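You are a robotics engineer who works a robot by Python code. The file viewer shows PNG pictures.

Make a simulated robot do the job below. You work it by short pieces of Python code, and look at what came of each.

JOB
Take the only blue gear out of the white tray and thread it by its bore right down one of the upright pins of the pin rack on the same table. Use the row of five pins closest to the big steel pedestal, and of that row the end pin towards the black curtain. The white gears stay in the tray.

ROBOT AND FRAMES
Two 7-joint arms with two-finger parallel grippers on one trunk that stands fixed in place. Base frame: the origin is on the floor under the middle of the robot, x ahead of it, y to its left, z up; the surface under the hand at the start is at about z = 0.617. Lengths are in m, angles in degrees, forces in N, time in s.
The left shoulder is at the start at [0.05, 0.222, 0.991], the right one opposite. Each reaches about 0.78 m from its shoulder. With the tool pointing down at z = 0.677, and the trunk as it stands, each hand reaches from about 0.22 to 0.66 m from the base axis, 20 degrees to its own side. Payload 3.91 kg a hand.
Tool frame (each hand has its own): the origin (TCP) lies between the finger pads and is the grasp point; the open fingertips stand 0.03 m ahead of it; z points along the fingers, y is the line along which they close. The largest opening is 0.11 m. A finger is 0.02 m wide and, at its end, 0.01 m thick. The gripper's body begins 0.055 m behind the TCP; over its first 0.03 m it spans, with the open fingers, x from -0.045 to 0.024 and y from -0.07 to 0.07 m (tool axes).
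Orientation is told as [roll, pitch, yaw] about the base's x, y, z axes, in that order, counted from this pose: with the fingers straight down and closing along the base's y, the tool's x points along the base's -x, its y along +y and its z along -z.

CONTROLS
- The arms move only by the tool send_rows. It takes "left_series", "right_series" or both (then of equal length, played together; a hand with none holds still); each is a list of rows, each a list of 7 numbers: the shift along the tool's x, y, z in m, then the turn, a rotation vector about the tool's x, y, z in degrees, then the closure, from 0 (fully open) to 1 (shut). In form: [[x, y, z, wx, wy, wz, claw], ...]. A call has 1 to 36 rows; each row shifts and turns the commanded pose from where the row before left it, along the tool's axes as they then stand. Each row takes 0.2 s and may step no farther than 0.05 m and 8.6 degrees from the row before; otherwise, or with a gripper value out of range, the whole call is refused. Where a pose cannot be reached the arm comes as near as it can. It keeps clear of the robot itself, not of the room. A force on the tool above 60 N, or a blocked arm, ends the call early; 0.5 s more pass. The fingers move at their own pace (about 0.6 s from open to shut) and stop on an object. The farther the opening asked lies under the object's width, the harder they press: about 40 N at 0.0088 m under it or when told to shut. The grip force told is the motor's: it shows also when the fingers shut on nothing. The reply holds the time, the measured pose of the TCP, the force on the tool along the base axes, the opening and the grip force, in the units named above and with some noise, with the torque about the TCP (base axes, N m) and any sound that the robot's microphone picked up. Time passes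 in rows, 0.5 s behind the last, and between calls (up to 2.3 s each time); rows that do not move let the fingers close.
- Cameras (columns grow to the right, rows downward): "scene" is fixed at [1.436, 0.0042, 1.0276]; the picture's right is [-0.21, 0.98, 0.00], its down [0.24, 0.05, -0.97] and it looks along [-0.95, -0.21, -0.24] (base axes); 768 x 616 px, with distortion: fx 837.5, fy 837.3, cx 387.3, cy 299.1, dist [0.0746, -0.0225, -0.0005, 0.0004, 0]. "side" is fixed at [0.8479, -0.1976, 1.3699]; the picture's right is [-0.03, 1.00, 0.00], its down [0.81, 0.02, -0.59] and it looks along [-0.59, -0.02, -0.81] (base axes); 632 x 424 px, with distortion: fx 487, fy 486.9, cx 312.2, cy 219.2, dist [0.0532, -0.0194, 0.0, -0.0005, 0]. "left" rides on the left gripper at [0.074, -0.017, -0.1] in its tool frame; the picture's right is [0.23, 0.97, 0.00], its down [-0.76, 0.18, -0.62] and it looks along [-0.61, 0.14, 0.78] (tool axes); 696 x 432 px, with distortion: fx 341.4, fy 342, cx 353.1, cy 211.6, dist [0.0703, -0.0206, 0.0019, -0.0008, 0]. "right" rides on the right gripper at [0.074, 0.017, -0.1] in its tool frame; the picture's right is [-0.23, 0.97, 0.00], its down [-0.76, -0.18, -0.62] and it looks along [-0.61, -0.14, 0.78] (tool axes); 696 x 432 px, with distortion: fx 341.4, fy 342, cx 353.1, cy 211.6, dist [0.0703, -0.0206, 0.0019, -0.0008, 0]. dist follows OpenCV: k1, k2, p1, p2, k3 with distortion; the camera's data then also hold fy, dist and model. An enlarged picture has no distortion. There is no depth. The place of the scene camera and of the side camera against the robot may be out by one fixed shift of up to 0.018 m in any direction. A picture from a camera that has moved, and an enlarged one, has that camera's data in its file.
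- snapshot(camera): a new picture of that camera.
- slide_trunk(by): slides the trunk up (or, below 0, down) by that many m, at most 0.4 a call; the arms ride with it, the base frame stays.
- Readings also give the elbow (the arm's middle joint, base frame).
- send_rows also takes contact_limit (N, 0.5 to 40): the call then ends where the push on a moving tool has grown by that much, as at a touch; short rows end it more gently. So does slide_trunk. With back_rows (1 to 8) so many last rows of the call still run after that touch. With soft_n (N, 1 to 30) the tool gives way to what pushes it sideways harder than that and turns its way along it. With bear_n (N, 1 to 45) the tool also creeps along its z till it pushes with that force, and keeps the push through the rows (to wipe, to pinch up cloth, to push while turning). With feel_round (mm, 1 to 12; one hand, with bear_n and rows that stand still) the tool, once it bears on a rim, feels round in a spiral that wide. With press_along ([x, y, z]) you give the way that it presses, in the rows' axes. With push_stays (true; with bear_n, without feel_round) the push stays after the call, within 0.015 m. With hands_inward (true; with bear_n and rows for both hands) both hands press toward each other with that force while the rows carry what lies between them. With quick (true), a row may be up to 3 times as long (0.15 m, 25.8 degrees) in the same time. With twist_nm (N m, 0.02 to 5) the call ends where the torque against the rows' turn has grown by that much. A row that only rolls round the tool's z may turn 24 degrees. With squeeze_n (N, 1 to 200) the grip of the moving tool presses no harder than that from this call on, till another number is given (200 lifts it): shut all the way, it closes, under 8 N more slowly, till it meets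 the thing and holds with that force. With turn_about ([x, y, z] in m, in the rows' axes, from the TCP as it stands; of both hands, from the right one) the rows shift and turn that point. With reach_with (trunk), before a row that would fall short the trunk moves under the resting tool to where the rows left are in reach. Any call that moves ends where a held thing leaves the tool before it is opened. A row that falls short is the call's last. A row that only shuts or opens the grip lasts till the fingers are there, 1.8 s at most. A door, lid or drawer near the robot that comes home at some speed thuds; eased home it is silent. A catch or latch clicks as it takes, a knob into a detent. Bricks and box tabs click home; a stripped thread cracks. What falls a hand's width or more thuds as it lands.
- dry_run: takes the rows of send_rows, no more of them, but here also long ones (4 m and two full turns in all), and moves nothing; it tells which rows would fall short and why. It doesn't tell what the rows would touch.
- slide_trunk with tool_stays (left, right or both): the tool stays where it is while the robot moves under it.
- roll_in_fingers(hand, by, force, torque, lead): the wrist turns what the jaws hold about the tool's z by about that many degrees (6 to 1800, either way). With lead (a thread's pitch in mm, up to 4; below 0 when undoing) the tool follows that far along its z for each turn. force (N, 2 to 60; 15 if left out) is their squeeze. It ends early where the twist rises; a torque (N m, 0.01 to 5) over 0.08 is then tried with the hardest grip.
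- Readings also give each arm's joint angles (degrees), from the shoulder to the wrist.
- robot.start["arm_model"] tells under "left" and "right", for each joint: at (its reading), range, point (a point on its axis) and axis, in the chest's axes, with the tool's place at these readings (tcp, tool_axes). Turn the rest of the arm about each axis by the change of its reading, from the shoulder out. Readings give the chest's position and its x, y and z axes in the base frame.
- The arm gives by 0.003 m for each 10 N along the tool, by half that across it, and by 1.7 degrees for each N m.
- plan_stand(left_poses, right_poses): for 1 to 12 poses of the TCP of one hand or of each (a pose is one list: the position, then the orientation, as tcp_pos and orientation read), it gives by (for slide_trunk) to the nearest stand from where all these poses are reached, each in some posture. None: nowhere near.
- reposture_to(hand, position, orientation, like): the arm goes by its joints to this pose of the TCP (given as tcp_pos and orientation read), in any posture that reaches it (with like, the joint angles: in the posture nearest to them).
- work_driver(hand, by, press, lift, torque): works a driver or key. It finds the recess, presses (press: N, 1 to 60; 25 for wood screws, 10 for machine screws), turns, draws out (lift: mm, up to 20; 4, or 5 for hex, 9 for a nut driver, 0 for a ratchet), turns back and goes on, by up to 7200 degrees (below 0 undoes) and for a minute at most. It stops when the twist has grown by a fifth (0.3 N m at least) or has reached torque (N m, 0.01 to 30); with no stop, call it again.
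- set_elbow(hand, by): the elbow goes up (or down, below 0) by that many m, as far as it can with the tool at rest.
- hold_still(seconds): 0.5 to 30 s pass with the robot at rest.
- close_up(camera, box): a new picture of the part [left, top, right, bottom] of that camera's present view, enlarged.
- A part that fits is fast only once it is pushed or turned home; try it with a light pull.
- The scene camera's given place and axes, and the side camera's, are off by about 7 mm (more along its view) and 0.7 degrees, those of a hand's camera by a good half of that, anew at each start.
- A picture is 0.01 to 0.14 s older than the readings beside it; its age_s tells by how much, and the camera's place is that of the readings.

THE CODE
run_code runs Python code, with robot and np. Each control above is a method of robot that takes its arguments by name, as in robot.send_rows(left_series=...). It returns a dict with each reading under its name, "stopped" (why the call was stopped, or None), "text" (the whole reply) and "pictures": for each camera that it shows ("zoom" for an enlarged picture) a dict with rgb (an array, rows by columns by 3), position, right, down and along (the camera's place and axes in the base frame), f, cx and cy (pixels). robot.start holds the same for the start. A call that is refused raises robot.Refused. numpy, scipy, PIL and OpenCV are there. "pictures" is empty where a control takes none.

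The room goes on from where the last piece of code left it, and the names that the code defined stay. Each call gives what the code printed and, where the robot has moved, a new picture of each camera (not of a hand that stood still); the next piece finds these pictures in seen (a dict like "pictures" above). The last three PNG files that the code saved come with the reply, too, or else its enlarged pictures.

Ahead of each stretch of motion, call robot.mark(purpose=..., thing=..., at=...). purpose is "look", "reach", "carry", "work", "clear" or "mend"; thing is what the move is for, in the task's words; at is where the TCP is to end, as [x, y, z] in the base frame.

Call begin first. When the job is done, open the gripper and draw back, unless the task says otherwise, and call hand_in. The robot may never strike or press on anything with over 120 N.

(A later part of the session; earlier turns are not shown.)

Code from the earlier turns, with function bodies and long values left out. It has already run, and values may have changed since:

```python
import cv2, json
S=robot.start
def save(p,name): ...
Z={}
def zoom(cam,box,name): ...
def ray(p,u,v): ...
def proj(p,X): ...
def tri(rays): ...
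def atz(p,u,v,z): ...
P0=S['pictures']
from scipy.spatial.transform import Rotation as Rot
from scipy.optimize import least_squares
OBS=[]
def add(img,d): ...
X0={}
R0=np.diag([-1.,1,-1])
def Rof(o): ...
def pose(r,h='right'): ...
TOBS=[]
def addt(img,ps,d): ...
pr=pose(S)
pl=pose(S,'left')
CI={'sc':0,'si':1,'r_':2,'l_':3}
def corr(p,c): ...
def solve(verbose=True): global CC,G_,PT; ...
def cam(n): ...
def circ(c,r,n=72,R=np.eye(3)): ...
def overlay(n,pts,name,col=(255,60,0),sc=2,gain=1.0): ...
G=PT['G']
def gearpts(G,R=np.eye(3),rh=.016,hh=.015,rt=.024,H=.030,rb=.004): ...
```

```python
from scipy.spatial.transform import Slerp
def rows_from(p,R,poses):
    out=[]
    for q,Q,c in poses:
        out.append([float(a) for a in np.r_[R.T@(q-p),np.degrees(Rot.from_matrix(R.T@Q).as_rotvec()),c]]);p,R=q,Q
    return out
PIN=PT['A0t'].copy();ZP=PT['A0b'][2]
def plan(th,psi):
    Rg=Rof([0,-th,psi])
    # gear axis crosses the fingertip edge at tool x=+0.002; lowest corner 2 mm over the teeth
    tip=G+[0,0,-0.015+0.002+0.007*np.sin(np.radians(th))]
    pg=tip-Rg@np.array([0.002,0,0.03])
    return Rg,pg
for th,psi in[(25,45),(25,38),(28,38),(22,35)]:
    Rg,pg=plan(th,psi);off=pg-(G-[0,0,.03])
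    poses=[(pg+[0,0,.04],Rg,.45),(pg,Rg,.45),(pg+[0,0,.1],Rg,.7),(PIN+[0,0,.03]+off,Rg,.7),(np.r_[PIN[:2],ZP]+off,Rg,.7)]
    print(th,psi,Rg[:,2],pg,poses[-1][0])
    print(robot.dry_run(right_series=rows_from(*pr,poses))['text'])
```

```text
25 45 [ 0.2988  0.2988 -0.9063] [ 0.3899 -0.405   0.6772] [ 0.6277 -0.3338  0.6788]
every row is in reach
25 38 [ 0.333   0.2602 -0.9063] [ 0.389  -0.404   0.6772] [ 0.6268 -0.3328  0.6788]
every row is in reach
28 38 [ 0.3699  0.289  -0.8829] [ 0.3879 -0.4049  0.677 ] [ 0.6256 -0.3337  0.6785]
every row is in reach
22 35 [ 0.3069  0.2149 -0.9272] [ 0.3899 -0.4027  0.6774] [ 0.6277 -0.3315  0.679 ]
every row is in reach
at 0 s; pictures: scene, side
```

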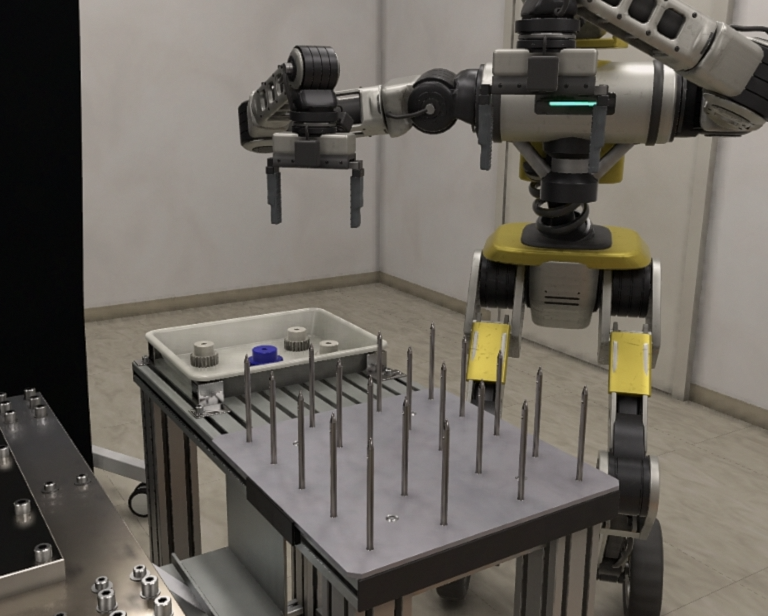

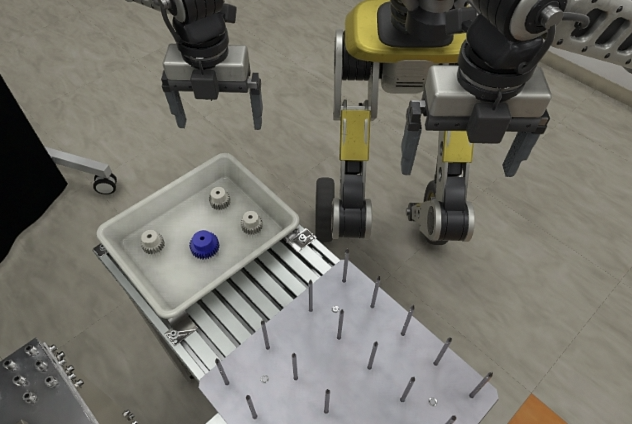

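```python
Rg,pg=plan(25,38)
cmd=[pr[0].copy(),pr[1].copy(),0.0]
def ease(t): return t*t*(3-2*t)
def path(ctrl,R1,c1,n):
    P=[cmd[0]]+[np.array(c) for c in ctrl]
    sl=Slerp([0,1],Rot.from_matrix([cmd[1],R1]));out=[]
    for i in range(1,n+1):
        s=ease(i/n);Q=list(P)
        while len(Q)>1: Q=[a+(b-a)*s for a,b in zip(Q,Q[1:])]
        out.append((Q[0],sl(min(s,1)).as_matrix(),cmd[2]+(c1-cmd[2])*s))
    return out
def go(poses,**kw):
    global last
    last=robot.send_rows(right_series=rows_from(cmd[0],cmd[1],poses),**kw)
    if last['stopped']: cmd[0],cmd[1]=pose(last);cmd[2]=poses[-1][2]
    else: cmd[:]=poses[-1]
    print('\n'.join(l for l in last['text'].split('\n') if not l.startswith('left')));print('cmd',cmd[0],'stopped',last['stopped'])
    return last
pre=pg-0.035*Rg[:,2]
robot.mark(purpose='reach',thing='blue gear',at=[float(a) for a in pg])
go(path([pre-0.05*Rg[:,2],pre],Rg,0.45,11))
def zoom_at(camname,X,half,name):
    p=robot.snapshot(camera=camname)['pictures'][camname]
    u,v=proj(corr(p,CC[CI[name[:2]]]),X)[0];H,W=p['rgb'].shape[:2]
    hv=half*H/W
    return zoom(camname,[int(max(0,u-half)),int(max(0,v-hv)),int(min(W,u+half)),int(min(H,v+hv))],name)
zoom_at('right',G,150,'r_pre');zoom_at('side',G+[0,0,.015],60,'si_pre');zoom_at('scene',G+[0,0,.03],80,'sc_pre')
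ppre=pose(last)
```

```text
time: 2.6
right_tcp_pos: [0.3758, -0.4151, 0.7089]
right_orientation: [-0.2, -25.2, 38.3]
right_wrist_force: [-0.2, 0.3, -0.7]
right_wrist_torque: [0.01, 0.01, 0.0]
right_finger_gap: 0.0611
right_gripper_force: 0.1
right_joint angles: [-17.1, 60.3, 18.7, 108.9, 75.5, -76.4, -31.3]
right_elbow: [0.0267, -0.4797, 0.8491]
right joints allow a turn about the tool's z of: [220.0, -140.0]
trunk travel left (down, up): [-0.233, 0.25]
chest position: [-0.0001, -0.0001, 0.9909]
chest axes: [[1.0, 0.0, 0.0], [0.0, 1.0, 0.0], [0.0, 0.0, 1.0]]
cmd [ 0.3774 -0.4131  0.709 ] stopped None
r_pre {'position': array([ 0.2801, -0.4682,  0.7693]), 'right': array([-0.4419,  0.8922,  0.0938]), 'down': array([0.442 , 0.1255, 0.8882]), 'along': array([ 0.7806,  0.4339, -0.4498]), 'f': 802.2, 'cx': 350.1, 'cy': 403.5, 'age_s': 0.029, 'rgb': (434, 696, 3)}
si_pre {'position': array([ 0.8479, -0.1976,  1.3699]), 'right': array([-0.0266,  0.9996,  0.    ]), 'down': array([ 0.8098,  0.0216, -0.5863]), 'along': array([-0.5861, -0.0156, -0.8101]), 'f': 2566.0, 'cx': 903.9, 'cy': 137.9, 'age_s': 0.017, 'rgb': (421, 632, 3)}
sc_pre {'position': array([1.436 , 0.0042, 1.0276]), 'right': array([-0.213 ,  0.9771,  0.    ]), 'down': array([ 0.2381,  0.0519, -0.9698]), 'along': array([-0.9476, -0.2065, -0.2437]), 'f': 3990.2, 'cx': 969.4, 'cy': 171.8, 'age_s': 0.038, 'rgb': (614, 768, 3)}
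at 3 s; pictures: scene, right, side, r_pre.png, si_pre.png, sc_pre.png
```

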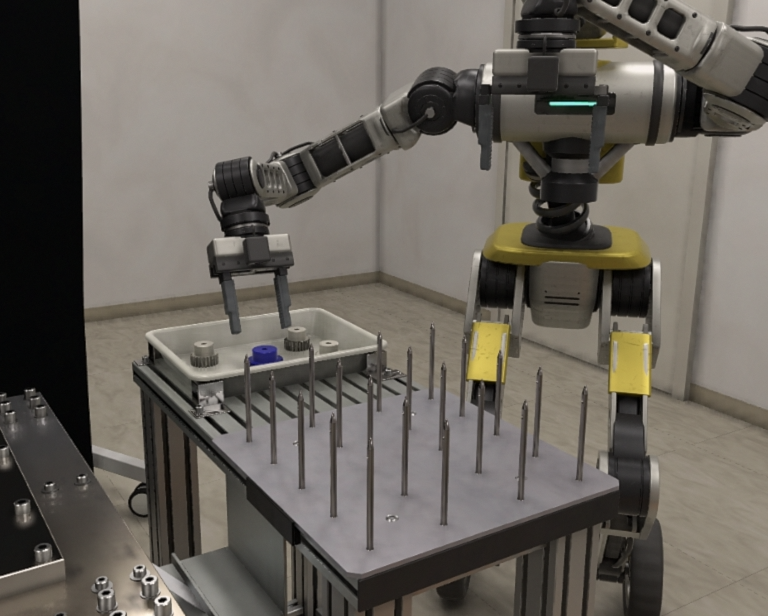

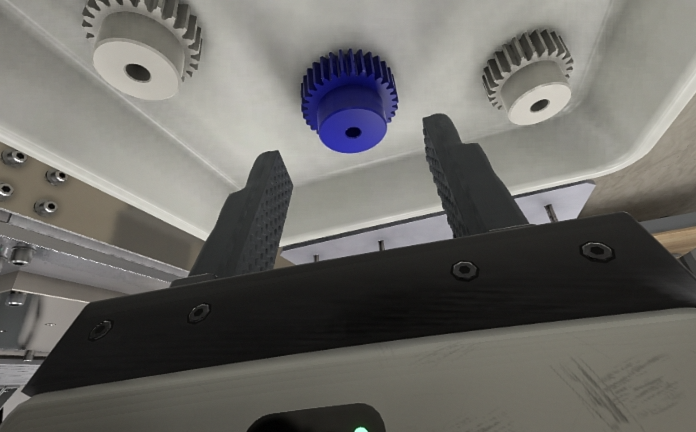

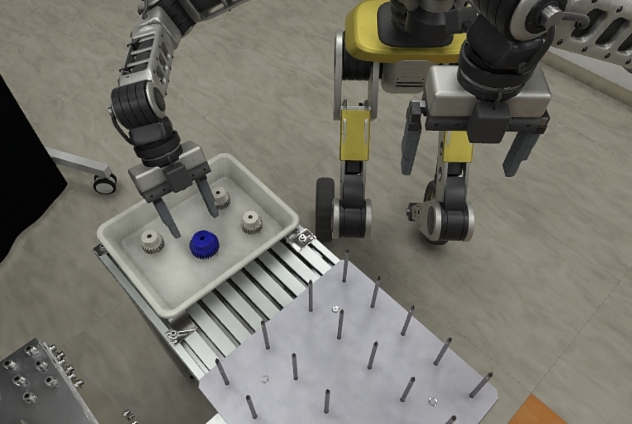

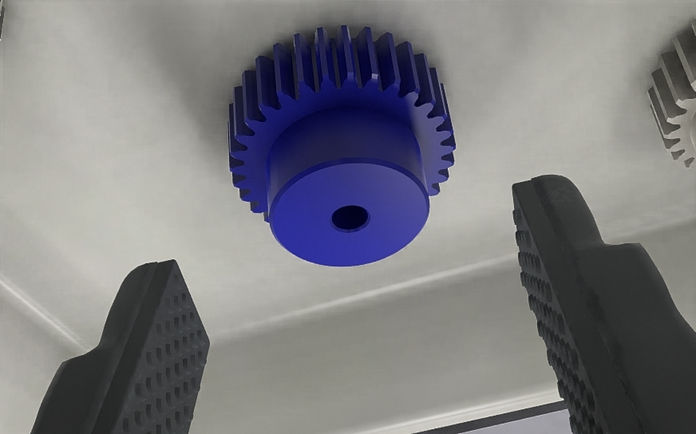

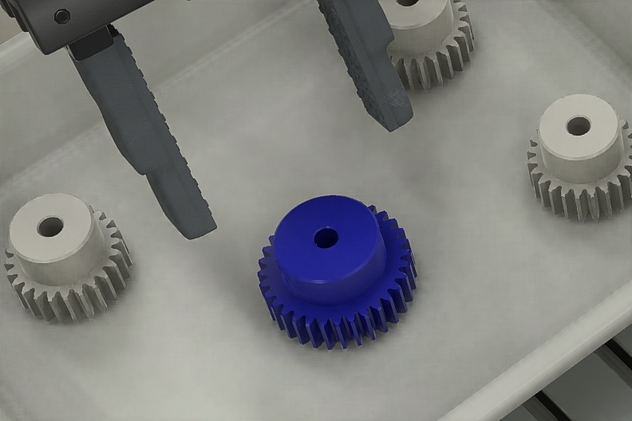

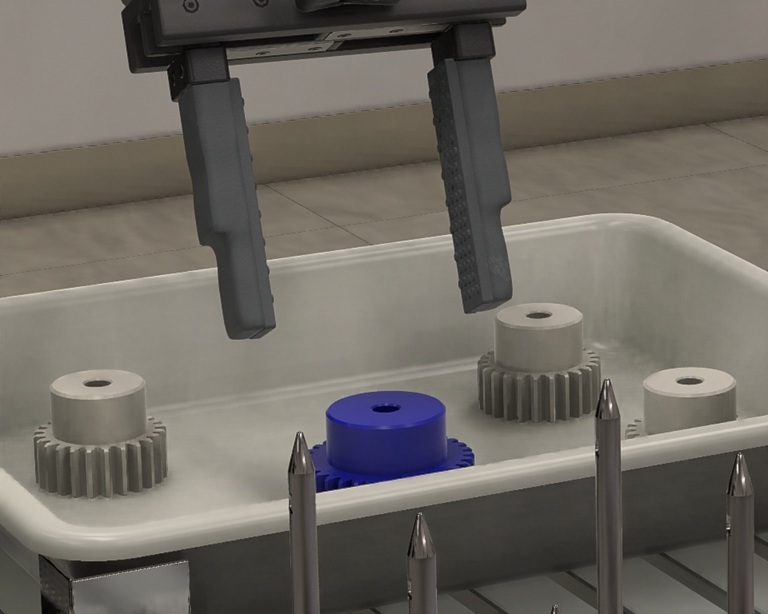

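```python
print('pred G in r_pre',proj(cam('r_pre'),G),'seen (350.5,219)')
Z['r_pre0']=seen['right']
print(seen['right']['position'])
for k in['W1','W3']: print(k,proj(cam('r_pre0'),PT[k]))
add('r_pre',dict(G=(350.5,219)));add('r_pre0',dict(W1=(137.5,72.5),W3=(539.5,106)))
add('si_pre',dict(G=(326,238)));add('sc_pre',dict(G=(386,408)))
solve()
def fingerpts(ps,gap):
    L=[]
    for s in(-1,1):
        for x in np.linspace(-.01,.01,11): L+= [[x,s*gap/2,.03],[x,s*(gap/2+.01),.03]]
        for z in np.linspace(-.04,.03,15): L+=[[.01,s*gap/2,z],[-.01,s*gap/2,z]]
    return ps[0]+np.array(L)@ps[1].T
G=PT['G']
for i,n in enumerate(['r_pre','si_pre','sc_pre']):
    overlay(n,gearpts(G,rh=.0175,rt=.0254)+[fingerpts(ppre,.0611)],f'o{i}.png',gain=1.4)
```

```text
pred G in r_pre [[349.2899 216.9287]] seen (350.5,219)
[ 0.2801 -0.4682  0.7693]
W1 [[139.4347  73.2185]]
W3 [[538.505  104.7046]]
rms 0.46642471178918526
[[  4.1375  10.0278 -13.5717]
 [  3.8187  12.6005  -4.0423]
 [  1.0695   4.5787  -2.327 ]
 [ -0.9745   2.3784   3.9818]] [[-0.3641 -0.2338 -0.7072]
 [-0.099  -0.0524 -0.1219]
 [ 0.3398 -0.0186  0.1977]
 [ 0.1855 -0.3762 -0.2104]]
[ 0.631   0.7335  0.6594  0.6595  0.0228  0.0459  0.0252 -0.0644  0.0083
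  0.0237  0.0607  0.0112  0.0049 -0.0053]
A0t [ 0.6351 -0.326   0.7335]
A0b [ 0.6351 -0.326   0.631 ]
A1t [ 0.6808 -0.2799  0.7335]
B0t [ 0.579  -0.2704  0.7335]
C0t [ 0.514  -0.2055  0.7335]
G [ 0.3976 -0.3972  0.6595]
W1 [ 0.3958 -0.4889  0.6594]
W2 [ 0.2952 -0.3849  0.6594]
W3 [ 0.3493 -0.3187  0.6594]
at 3 s; pictures: o0.png, o1.png, o2.png
```

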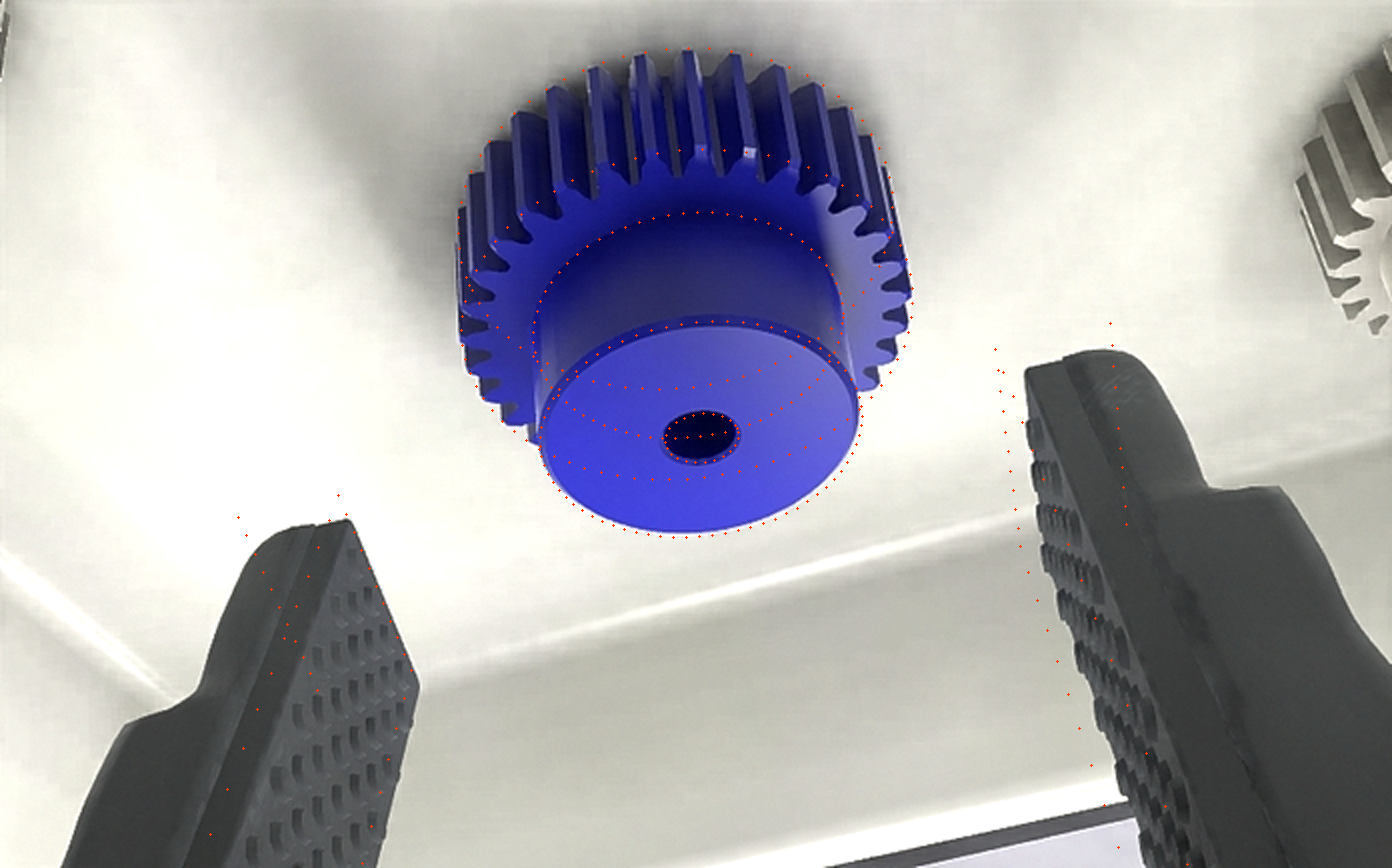

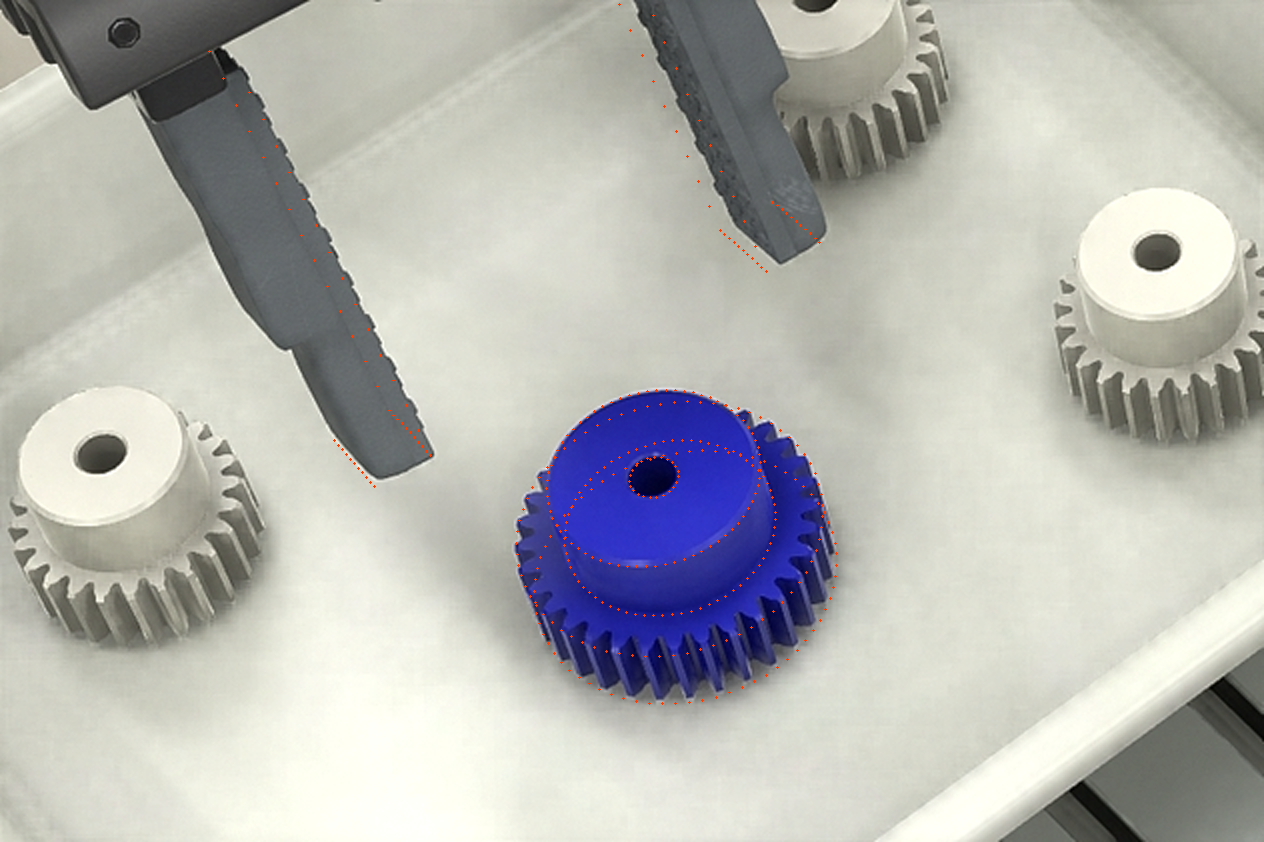

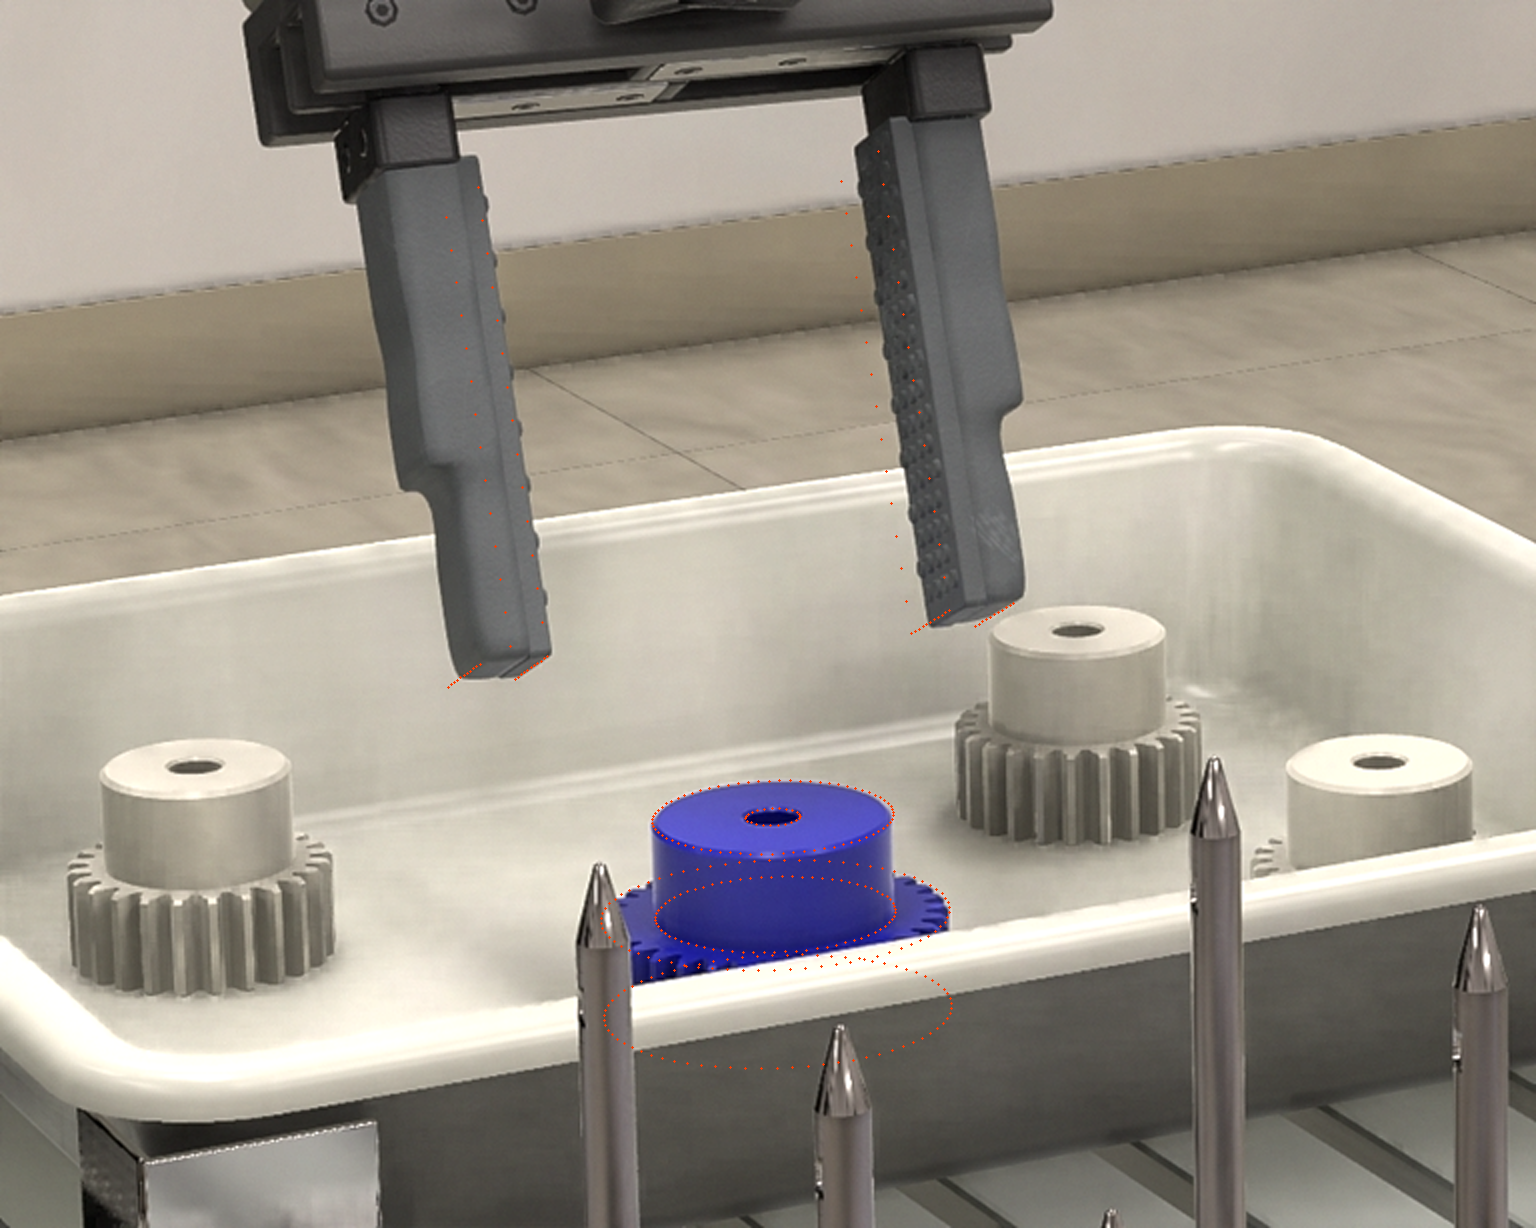

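```python
Rg,pg=plan(25,38)
pg=pg-0.0012*Rg[:,1]
cmd[0]=ppre[0].copy()
robot.mark(purpose='reach',thing='blue gear',at=[float(a) for a in pg])
ps=path([pg],Rg,0.56,5)
ps+=[(pg,Rg,0.56),(pg,Rg,1.0)]
go(ps,squeeze_n=35)
pgr=pose(last)
zoom_at('right',G,130,'r_g');zoom_at('side',G,53,'si_g');zoom_at('scene',G+[0,0,.01],64,'sc_g')
for n in['r_g','si_g','sc_g']: print(n,proj(cam(n),G))
```

```text
time: 4.9
right_tcp_pos: [0.391, -0.4021, 0.6763]
right_orientation: [-0.2, -25.3, 38.3]
right_wrist_force: [-0.2, 0.3, 0.2]
right_mean force: [0.1, -0.05, 0.04]
right_wrist_torque: [0.02, 0.03, 0.02]
right_finger_gap: 0.0335
right_gripper_force: 31.2
right_joint angles: [-11.2, 58.6, 9.0, 105.4, 72.0, -72.6, -31.2]
right_elbow: [0.0411, -0.4758, 0.8412]
right joints allow a turn about the tool's z of: [240.0, -140.0]
trunk travel left (down, up): [-0.233, 0.25]
chest position: [-0.0001, -0.0001, 0.9909]
chest axes: [[1.0, 0.0, 0.0], [0.0, 1.0, 0.0], [0.0, 0.0, 1.0]]
cmd [ 0.3897 -0.4048  0.6775] stopped None
r_g {'position': array([ 0.2934, -0.4559,  0.738 ]), 'right': array([-0.4422,  0.8919,  0.095 ]), 'down': array([0.4422, 0.1246, 0.8882]), 'along': array([ 0.7804,  0.4347, -0.4495]), 'f': 923.6, 'cx': 363.6, 'cy': 345.7, 'age_s': 0.023, 'rgb': (434, 696, 3)}
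si_g {'position': array([ 0.8479, -0.1976,  1.3699]), 'right': array([-0.0266,  0.9996,  0.    ]), 'down': array([ 0.8098,  0.0216, -0.5863]), 'along': array([-0.5861, -0.0156, -0.8101]), 'f': 2893.9, 'cx': 967.7, 'cy': 102.2, 'age_s': 0.045, 'rgb': (421, 632, 3)}
sc_g {'position': array([1.436 , 0.0042, 1.0276]), 'right': array([-0.213 ,  0.9771,  0.    ]), 'down': array([ 0.2381,  0.0519, -0.9698]), 'along': array([-0.9476, -0.2065, -0.2437]), 'f': 4998.2, 'cx': 1117.8, 'cy': 54.1, 'age_s': 0.032, 'rgb': (614, 768, 3)}
r_g [[349.4573 217.6833]]
si_g [[316.2393 215.0885]]
sc_g [[386.9251 349.6799]]
at 5 s; pictures: scene, right, side, r_g.png, si_g.png, sc_g.png
```

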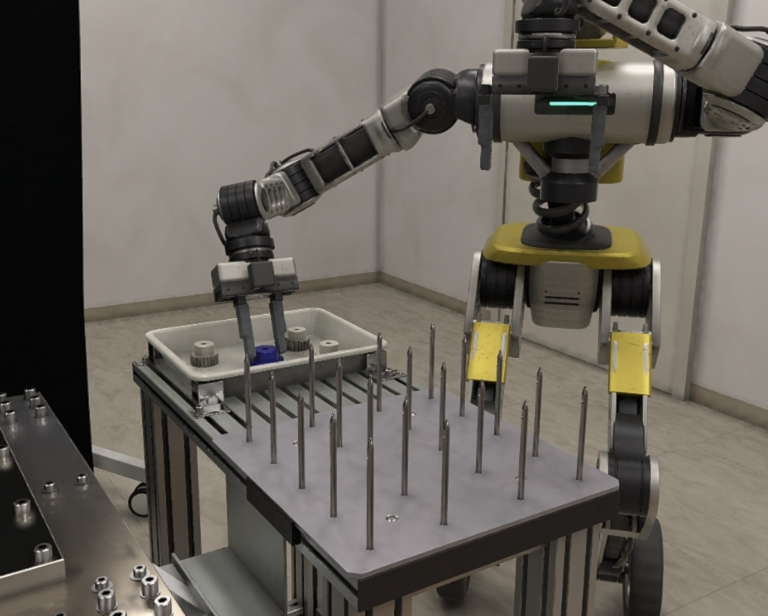

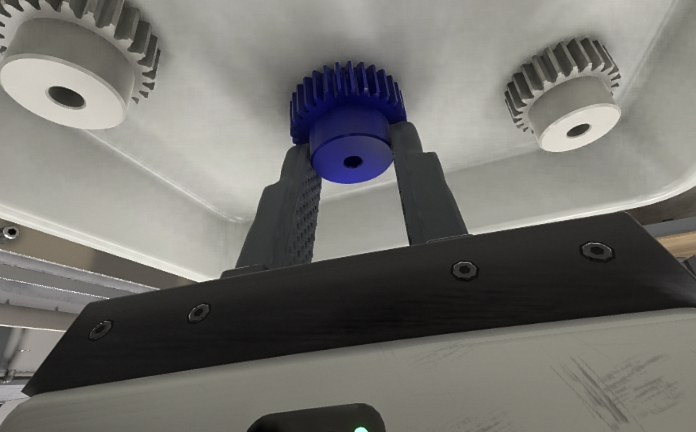

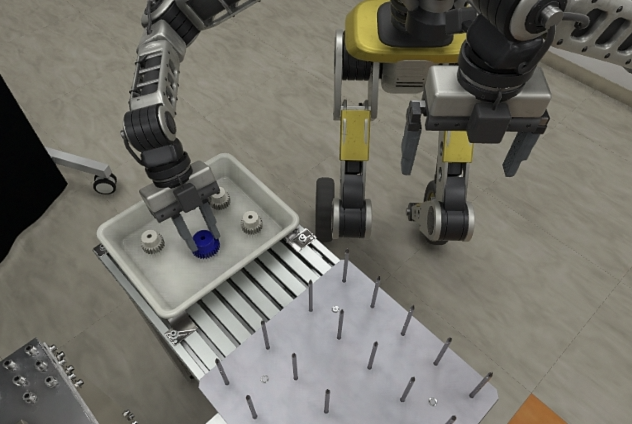

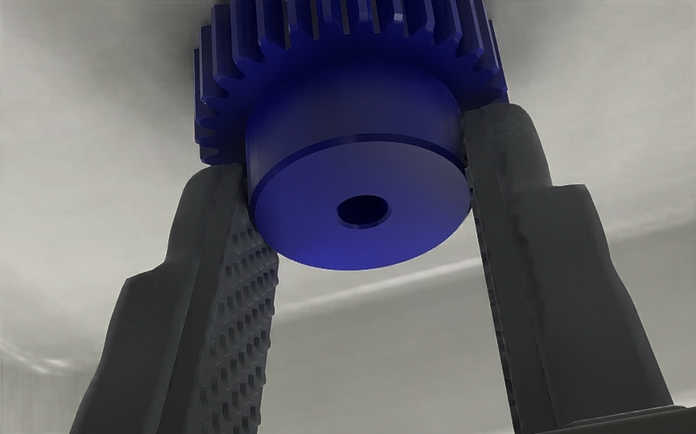

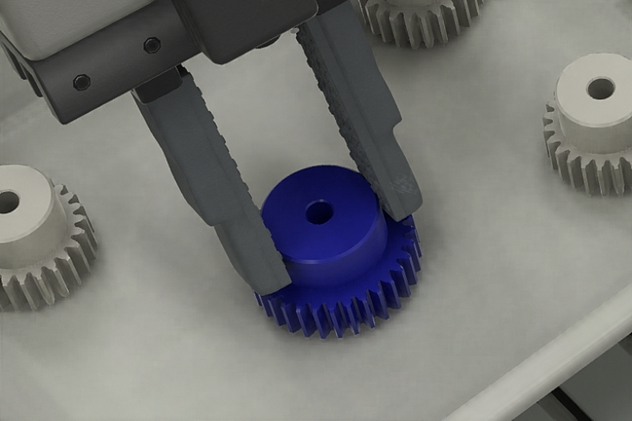

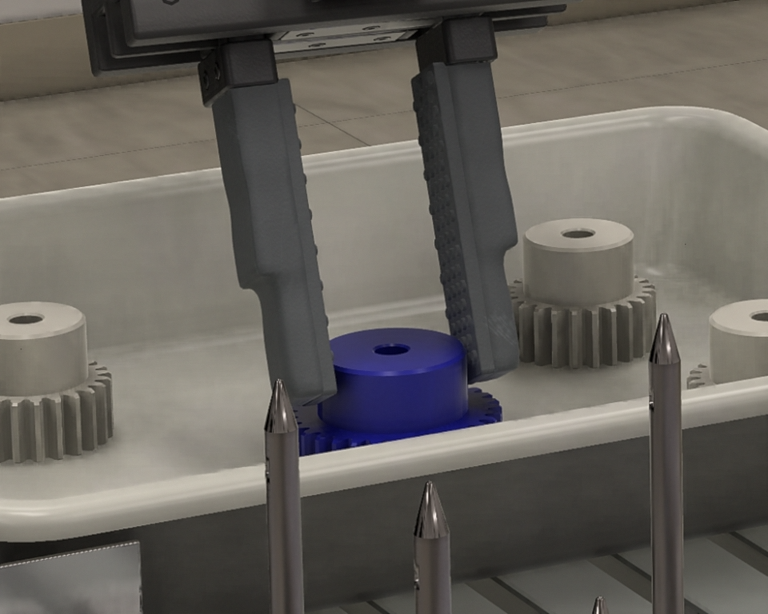

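```python
cmd[0]=cmd[0]+np.array([.0016,.002,.0001])
Gh,e=tri([ray(cam('r_g'),363,211.5),ray(cam('si_g'),319,212),ray(cam('sc_g'),392,350)]);print(Gh,e)
off=pgr[0]-(Gh-[0,0,.03])
PIN=PT['A0t'].copy();ZP=PT['A0b'][2]
above=PIN+[0,0,.032]+off
a=cmd[0]
ps=path([a+[0,0,.10],a+[0,0,.17],above+[-.06,-.02,.02],above],Rg,1.0,16)
for q,_,_ in ps: print(q-off, np.linalg.norm((q-off-PIN)[:2]).round(3))
print(robot.dry_run(right_series=rows_from(cmd[0],cmd[1],ps))['text'])
robot.mark(purpose='carry',thing='blue gear',at=[float(x) for x in above])
go(ps)
pab=pose(last)
Gt=pab[0]-off+[0,0,.03]
zoom('right',[215,0,485,200],'r_a');zoom_at('side',Gt-[0,0,.03],53,'si_a');zoom_at('scene',Gt-[0,0,.035],64,'sc_a')
for n in['r_a','si_a','sc_a']: print(n,proj(cam(n),Gt),proj(cam(n),PIN))
```

```text
[ 0.396  -0.3962  0.6592] [np.float64(0.000666971789095334), np.float64(0.00042871927905429474), np.float64(0.0002481836217672802)]
[ 0.3964 -0.3969  0.6349] 0.249
[ 0.3964 -0.3969  0.6473] 0.249
[ 0.3969 -0.3968  0.6657] 0.248
[ 0.3988 -0.3962  0.6878] 0.246
[ 0.4039 -0.3948  0.7112] 0.241
[ 0.4142 -0.3918  0.7334] 0.23
[ 0.4314 -0.3869  0.7523] 0.213
[ 0.456  -0.3798  0.7664] 0.187
[ 0.4866 -0.3708  0.7752] 0.155
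[ 0.5207 -0.3608  0.779 ] 0.12
[ 0.5545 -0.3508  0.7789] 0.084
[ 0.5844 -0.3418  0.7762] 0.053
[ 0.6077 -0.3347  0.7724] 0.029
[ 0.6235 -0.3297  0.7689] 0.012
[ 0.6323 -0.3269  0.7664] 0.003
[ 0.6351 -0.326   0.7655] 0.0
every row is in reach
time: 8.7
right_tcp_pos: [0.6281, -0.3329, 0.8119]
right_orientation: [-0.2, -25.2, 38.3]
right_wrist_force: [0.6, 0.0, -0.1]
right_wrist_torque: [0.01, -0.01, 0.03]
right_finger_gap: 0.0335
right_gripper_force: 31.8
right_joint angles: [65.6, 33.6, -31.8, 54.5, 60.0, -88.6, -33.8]
right_elbow: [0.2879, -0.3781, 0.9026]
right joints allow a turn about the tool's z of: [240.0, -140.0]
trunk travel left (down, up): [-0.233, 0.25]
chest position: [-0.0001, -0.0001, 0.9909]
chest axes: [[1.0, 0.0, 0.0], [0.0, 1.0, 0.0], [0.0, 0.0, 1.0]]
cmd [ 0.63   -0.3318  0.8127] stopped None
r_a {'position': array([ 0.5314, -0.3864,  0.8717]), 'right': array([-0.4407,  0.8925,  0.0953]), 'down': array([0.4436, 0.1243, 0.8876]), 'along': array([ 0.7804,  0.4335, -0.4508]), 'f': 757.8, 'cx': 354.3, 'cy': 459.7, 'age_s': 0.04, 'rgb': (434, 696, 3)}
si_a {'position': array([ 0.8479, -0.1976,  1.3699]), 'right': array([-0.0266,  0.9996,  0.    ]), 'down': array([ 0.8098,  0.0216, -0.5863]), 'along': array([-0.5861, -0.0156, -0.8101]), 'f': 2904.0, 'cx': 909.1, 'cy': -549.6, 'age_s': 0.029, 'rgb': (421, 632, 3)}
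sc_a {'position': array([1.436 , 0.0042, 1.0276]), 'right': array([-0.213 ,  0.9771,  0.    ]), 'down': array([ 0.2381,  0.0519, -0.9698]), 'along': array([-0.9476, -0.2065, -0.2437]), 'f': 5002.2, 'cx': 1231.0, 'cy': 125.7, 'age_s': 0.05, 'rgb': (614, 768, 3)}
r_a [[352.7751 355.7173]] [[327.1528 139.7362]]
si_a [[291.2804 162.0536]] [[342.1159 276.5079]]
sc_a [[379.7941 124.6209]] [[391.9852 452.1351]]
at 9 s; pictures: scene, right, side, r_a.png, si_a.png, sc_a.png
```

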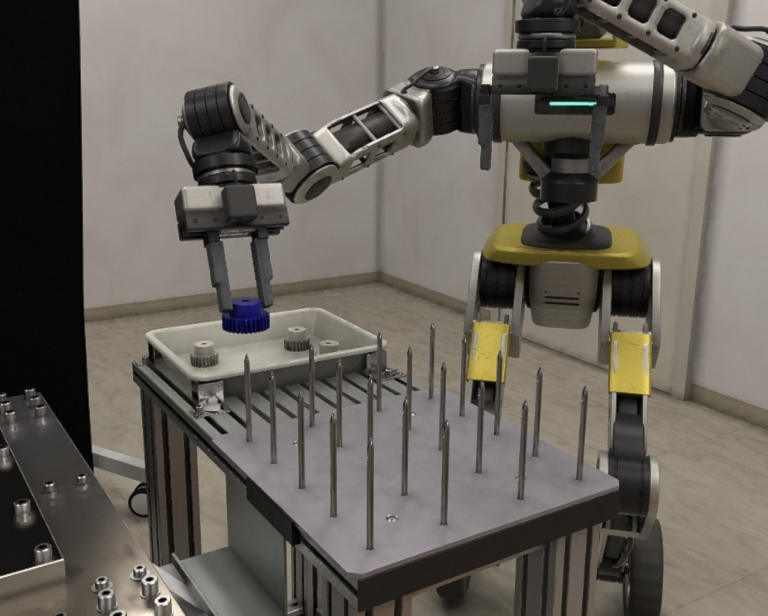

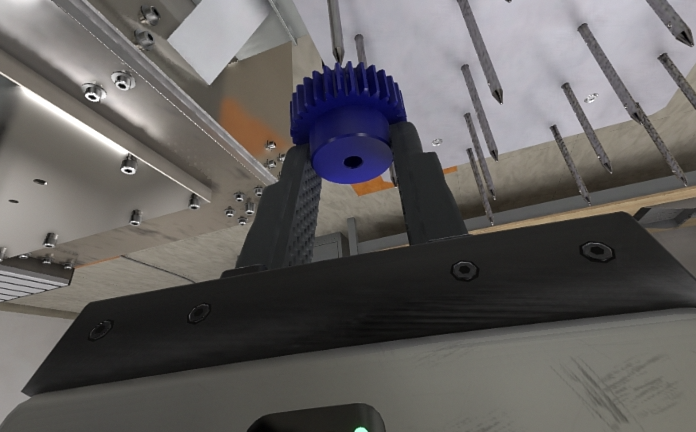

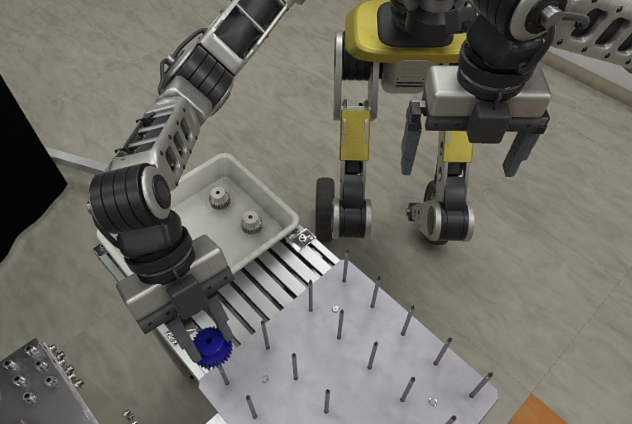

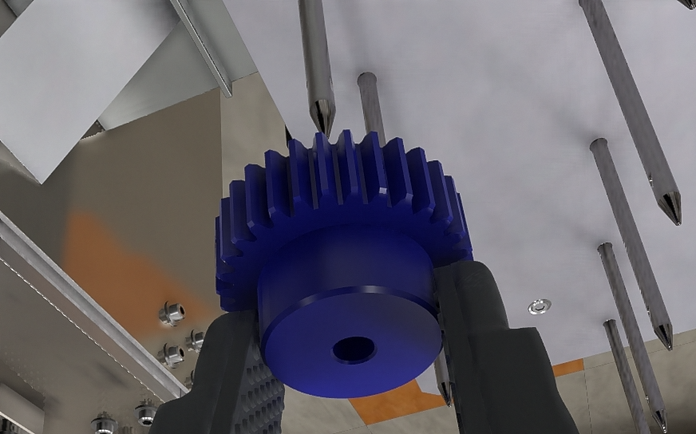

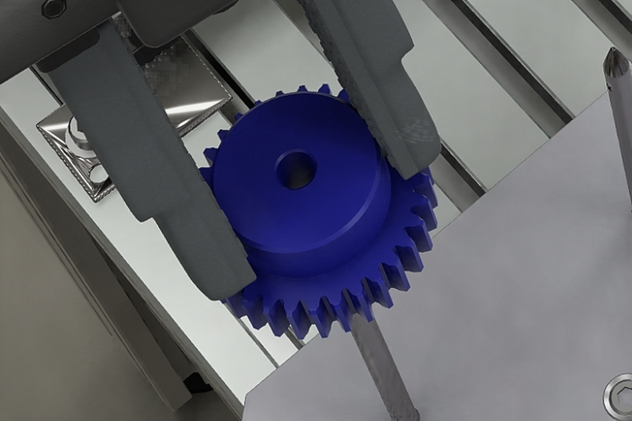

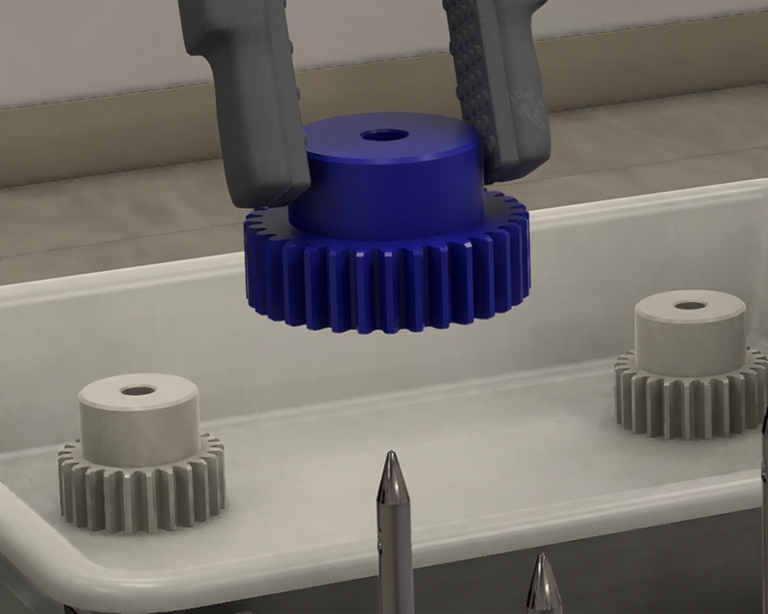

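```python
Ga,e=tri([ray(cam('si_a'),296,170),ray(cam('sc_a'),385,134.5)]);print('gear fixed cams',Ga,e)
print('gear 3',tri([ray(cam('si_a'),296,170),ray(cam('sc_a'),385,134.5),ray(cam('r_a'),354,350)]))
Pa,e=tri([ray(cam('si_pins'),116,200),ray(cam('sc_a'),391.5,451)]);print('pin fixed',Pa,e,PIN)
print('pin base',tri([ray(cam('si_pins'),152,283),ray(cam('sc_pin'),329,545)]))
print('pin 3',tri([ray(cam('si_pins'),116,200),ray(cam('sc_a'),391.5,451),ray(cam('r_a'),326,137)]))
print('hand cam',atz(cam('r_a'),354,350,Ga[2]),atz(cam('r_a'),326,137,Pa[2]))
axis=np.array([Ga-[0,0,d] for d in np.arange(0,.16,.002)])
for i,n in enumerate(['r_a','si_a','sc_a']):
    overlay(n,gearpts(Ga,rh=.0172,rt=.025)+[axis],f'o{i}.png',gain=1.5)
```

```text
gear fixed cams [ 0.6341 -0.3259  0.7933] [np.float64(0.0002315882546289629), np.float64(0.00023158825462884957)]
gear 3 (array([ 0.6339, -0.3261,  0.7929]), [np.float64(0.00025036887680626876), np.float64(0.00035562305872975034), np.float64(0.00019700554677938868)])
pin fixed [ 0.6354 -0.3259  0.7339] [np.float64(3.335925623100419e-05), np.float64(3.335925623099069e-05)] [ 0.6351 -0.326   0.7335]
pin base (array([ 0.6349, -0.3263,  0.6305]), [np.float64(0.00026574502172784143), np.float64(0.0002657450217278175)])
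pin 3 (array([ 0.6349, -0.3262,  0.7333]), [np.float64(0.0003291814238396759), np.float64(0.0003191936774842146), np.float64(0.00029016182066730656)])
hand cam [ 0.6333 -0.3266  0.7933] [ 0.6342 -0.3266  0.7339]
at 9 s; pictures: o0.png, o1.png, o2.png
```

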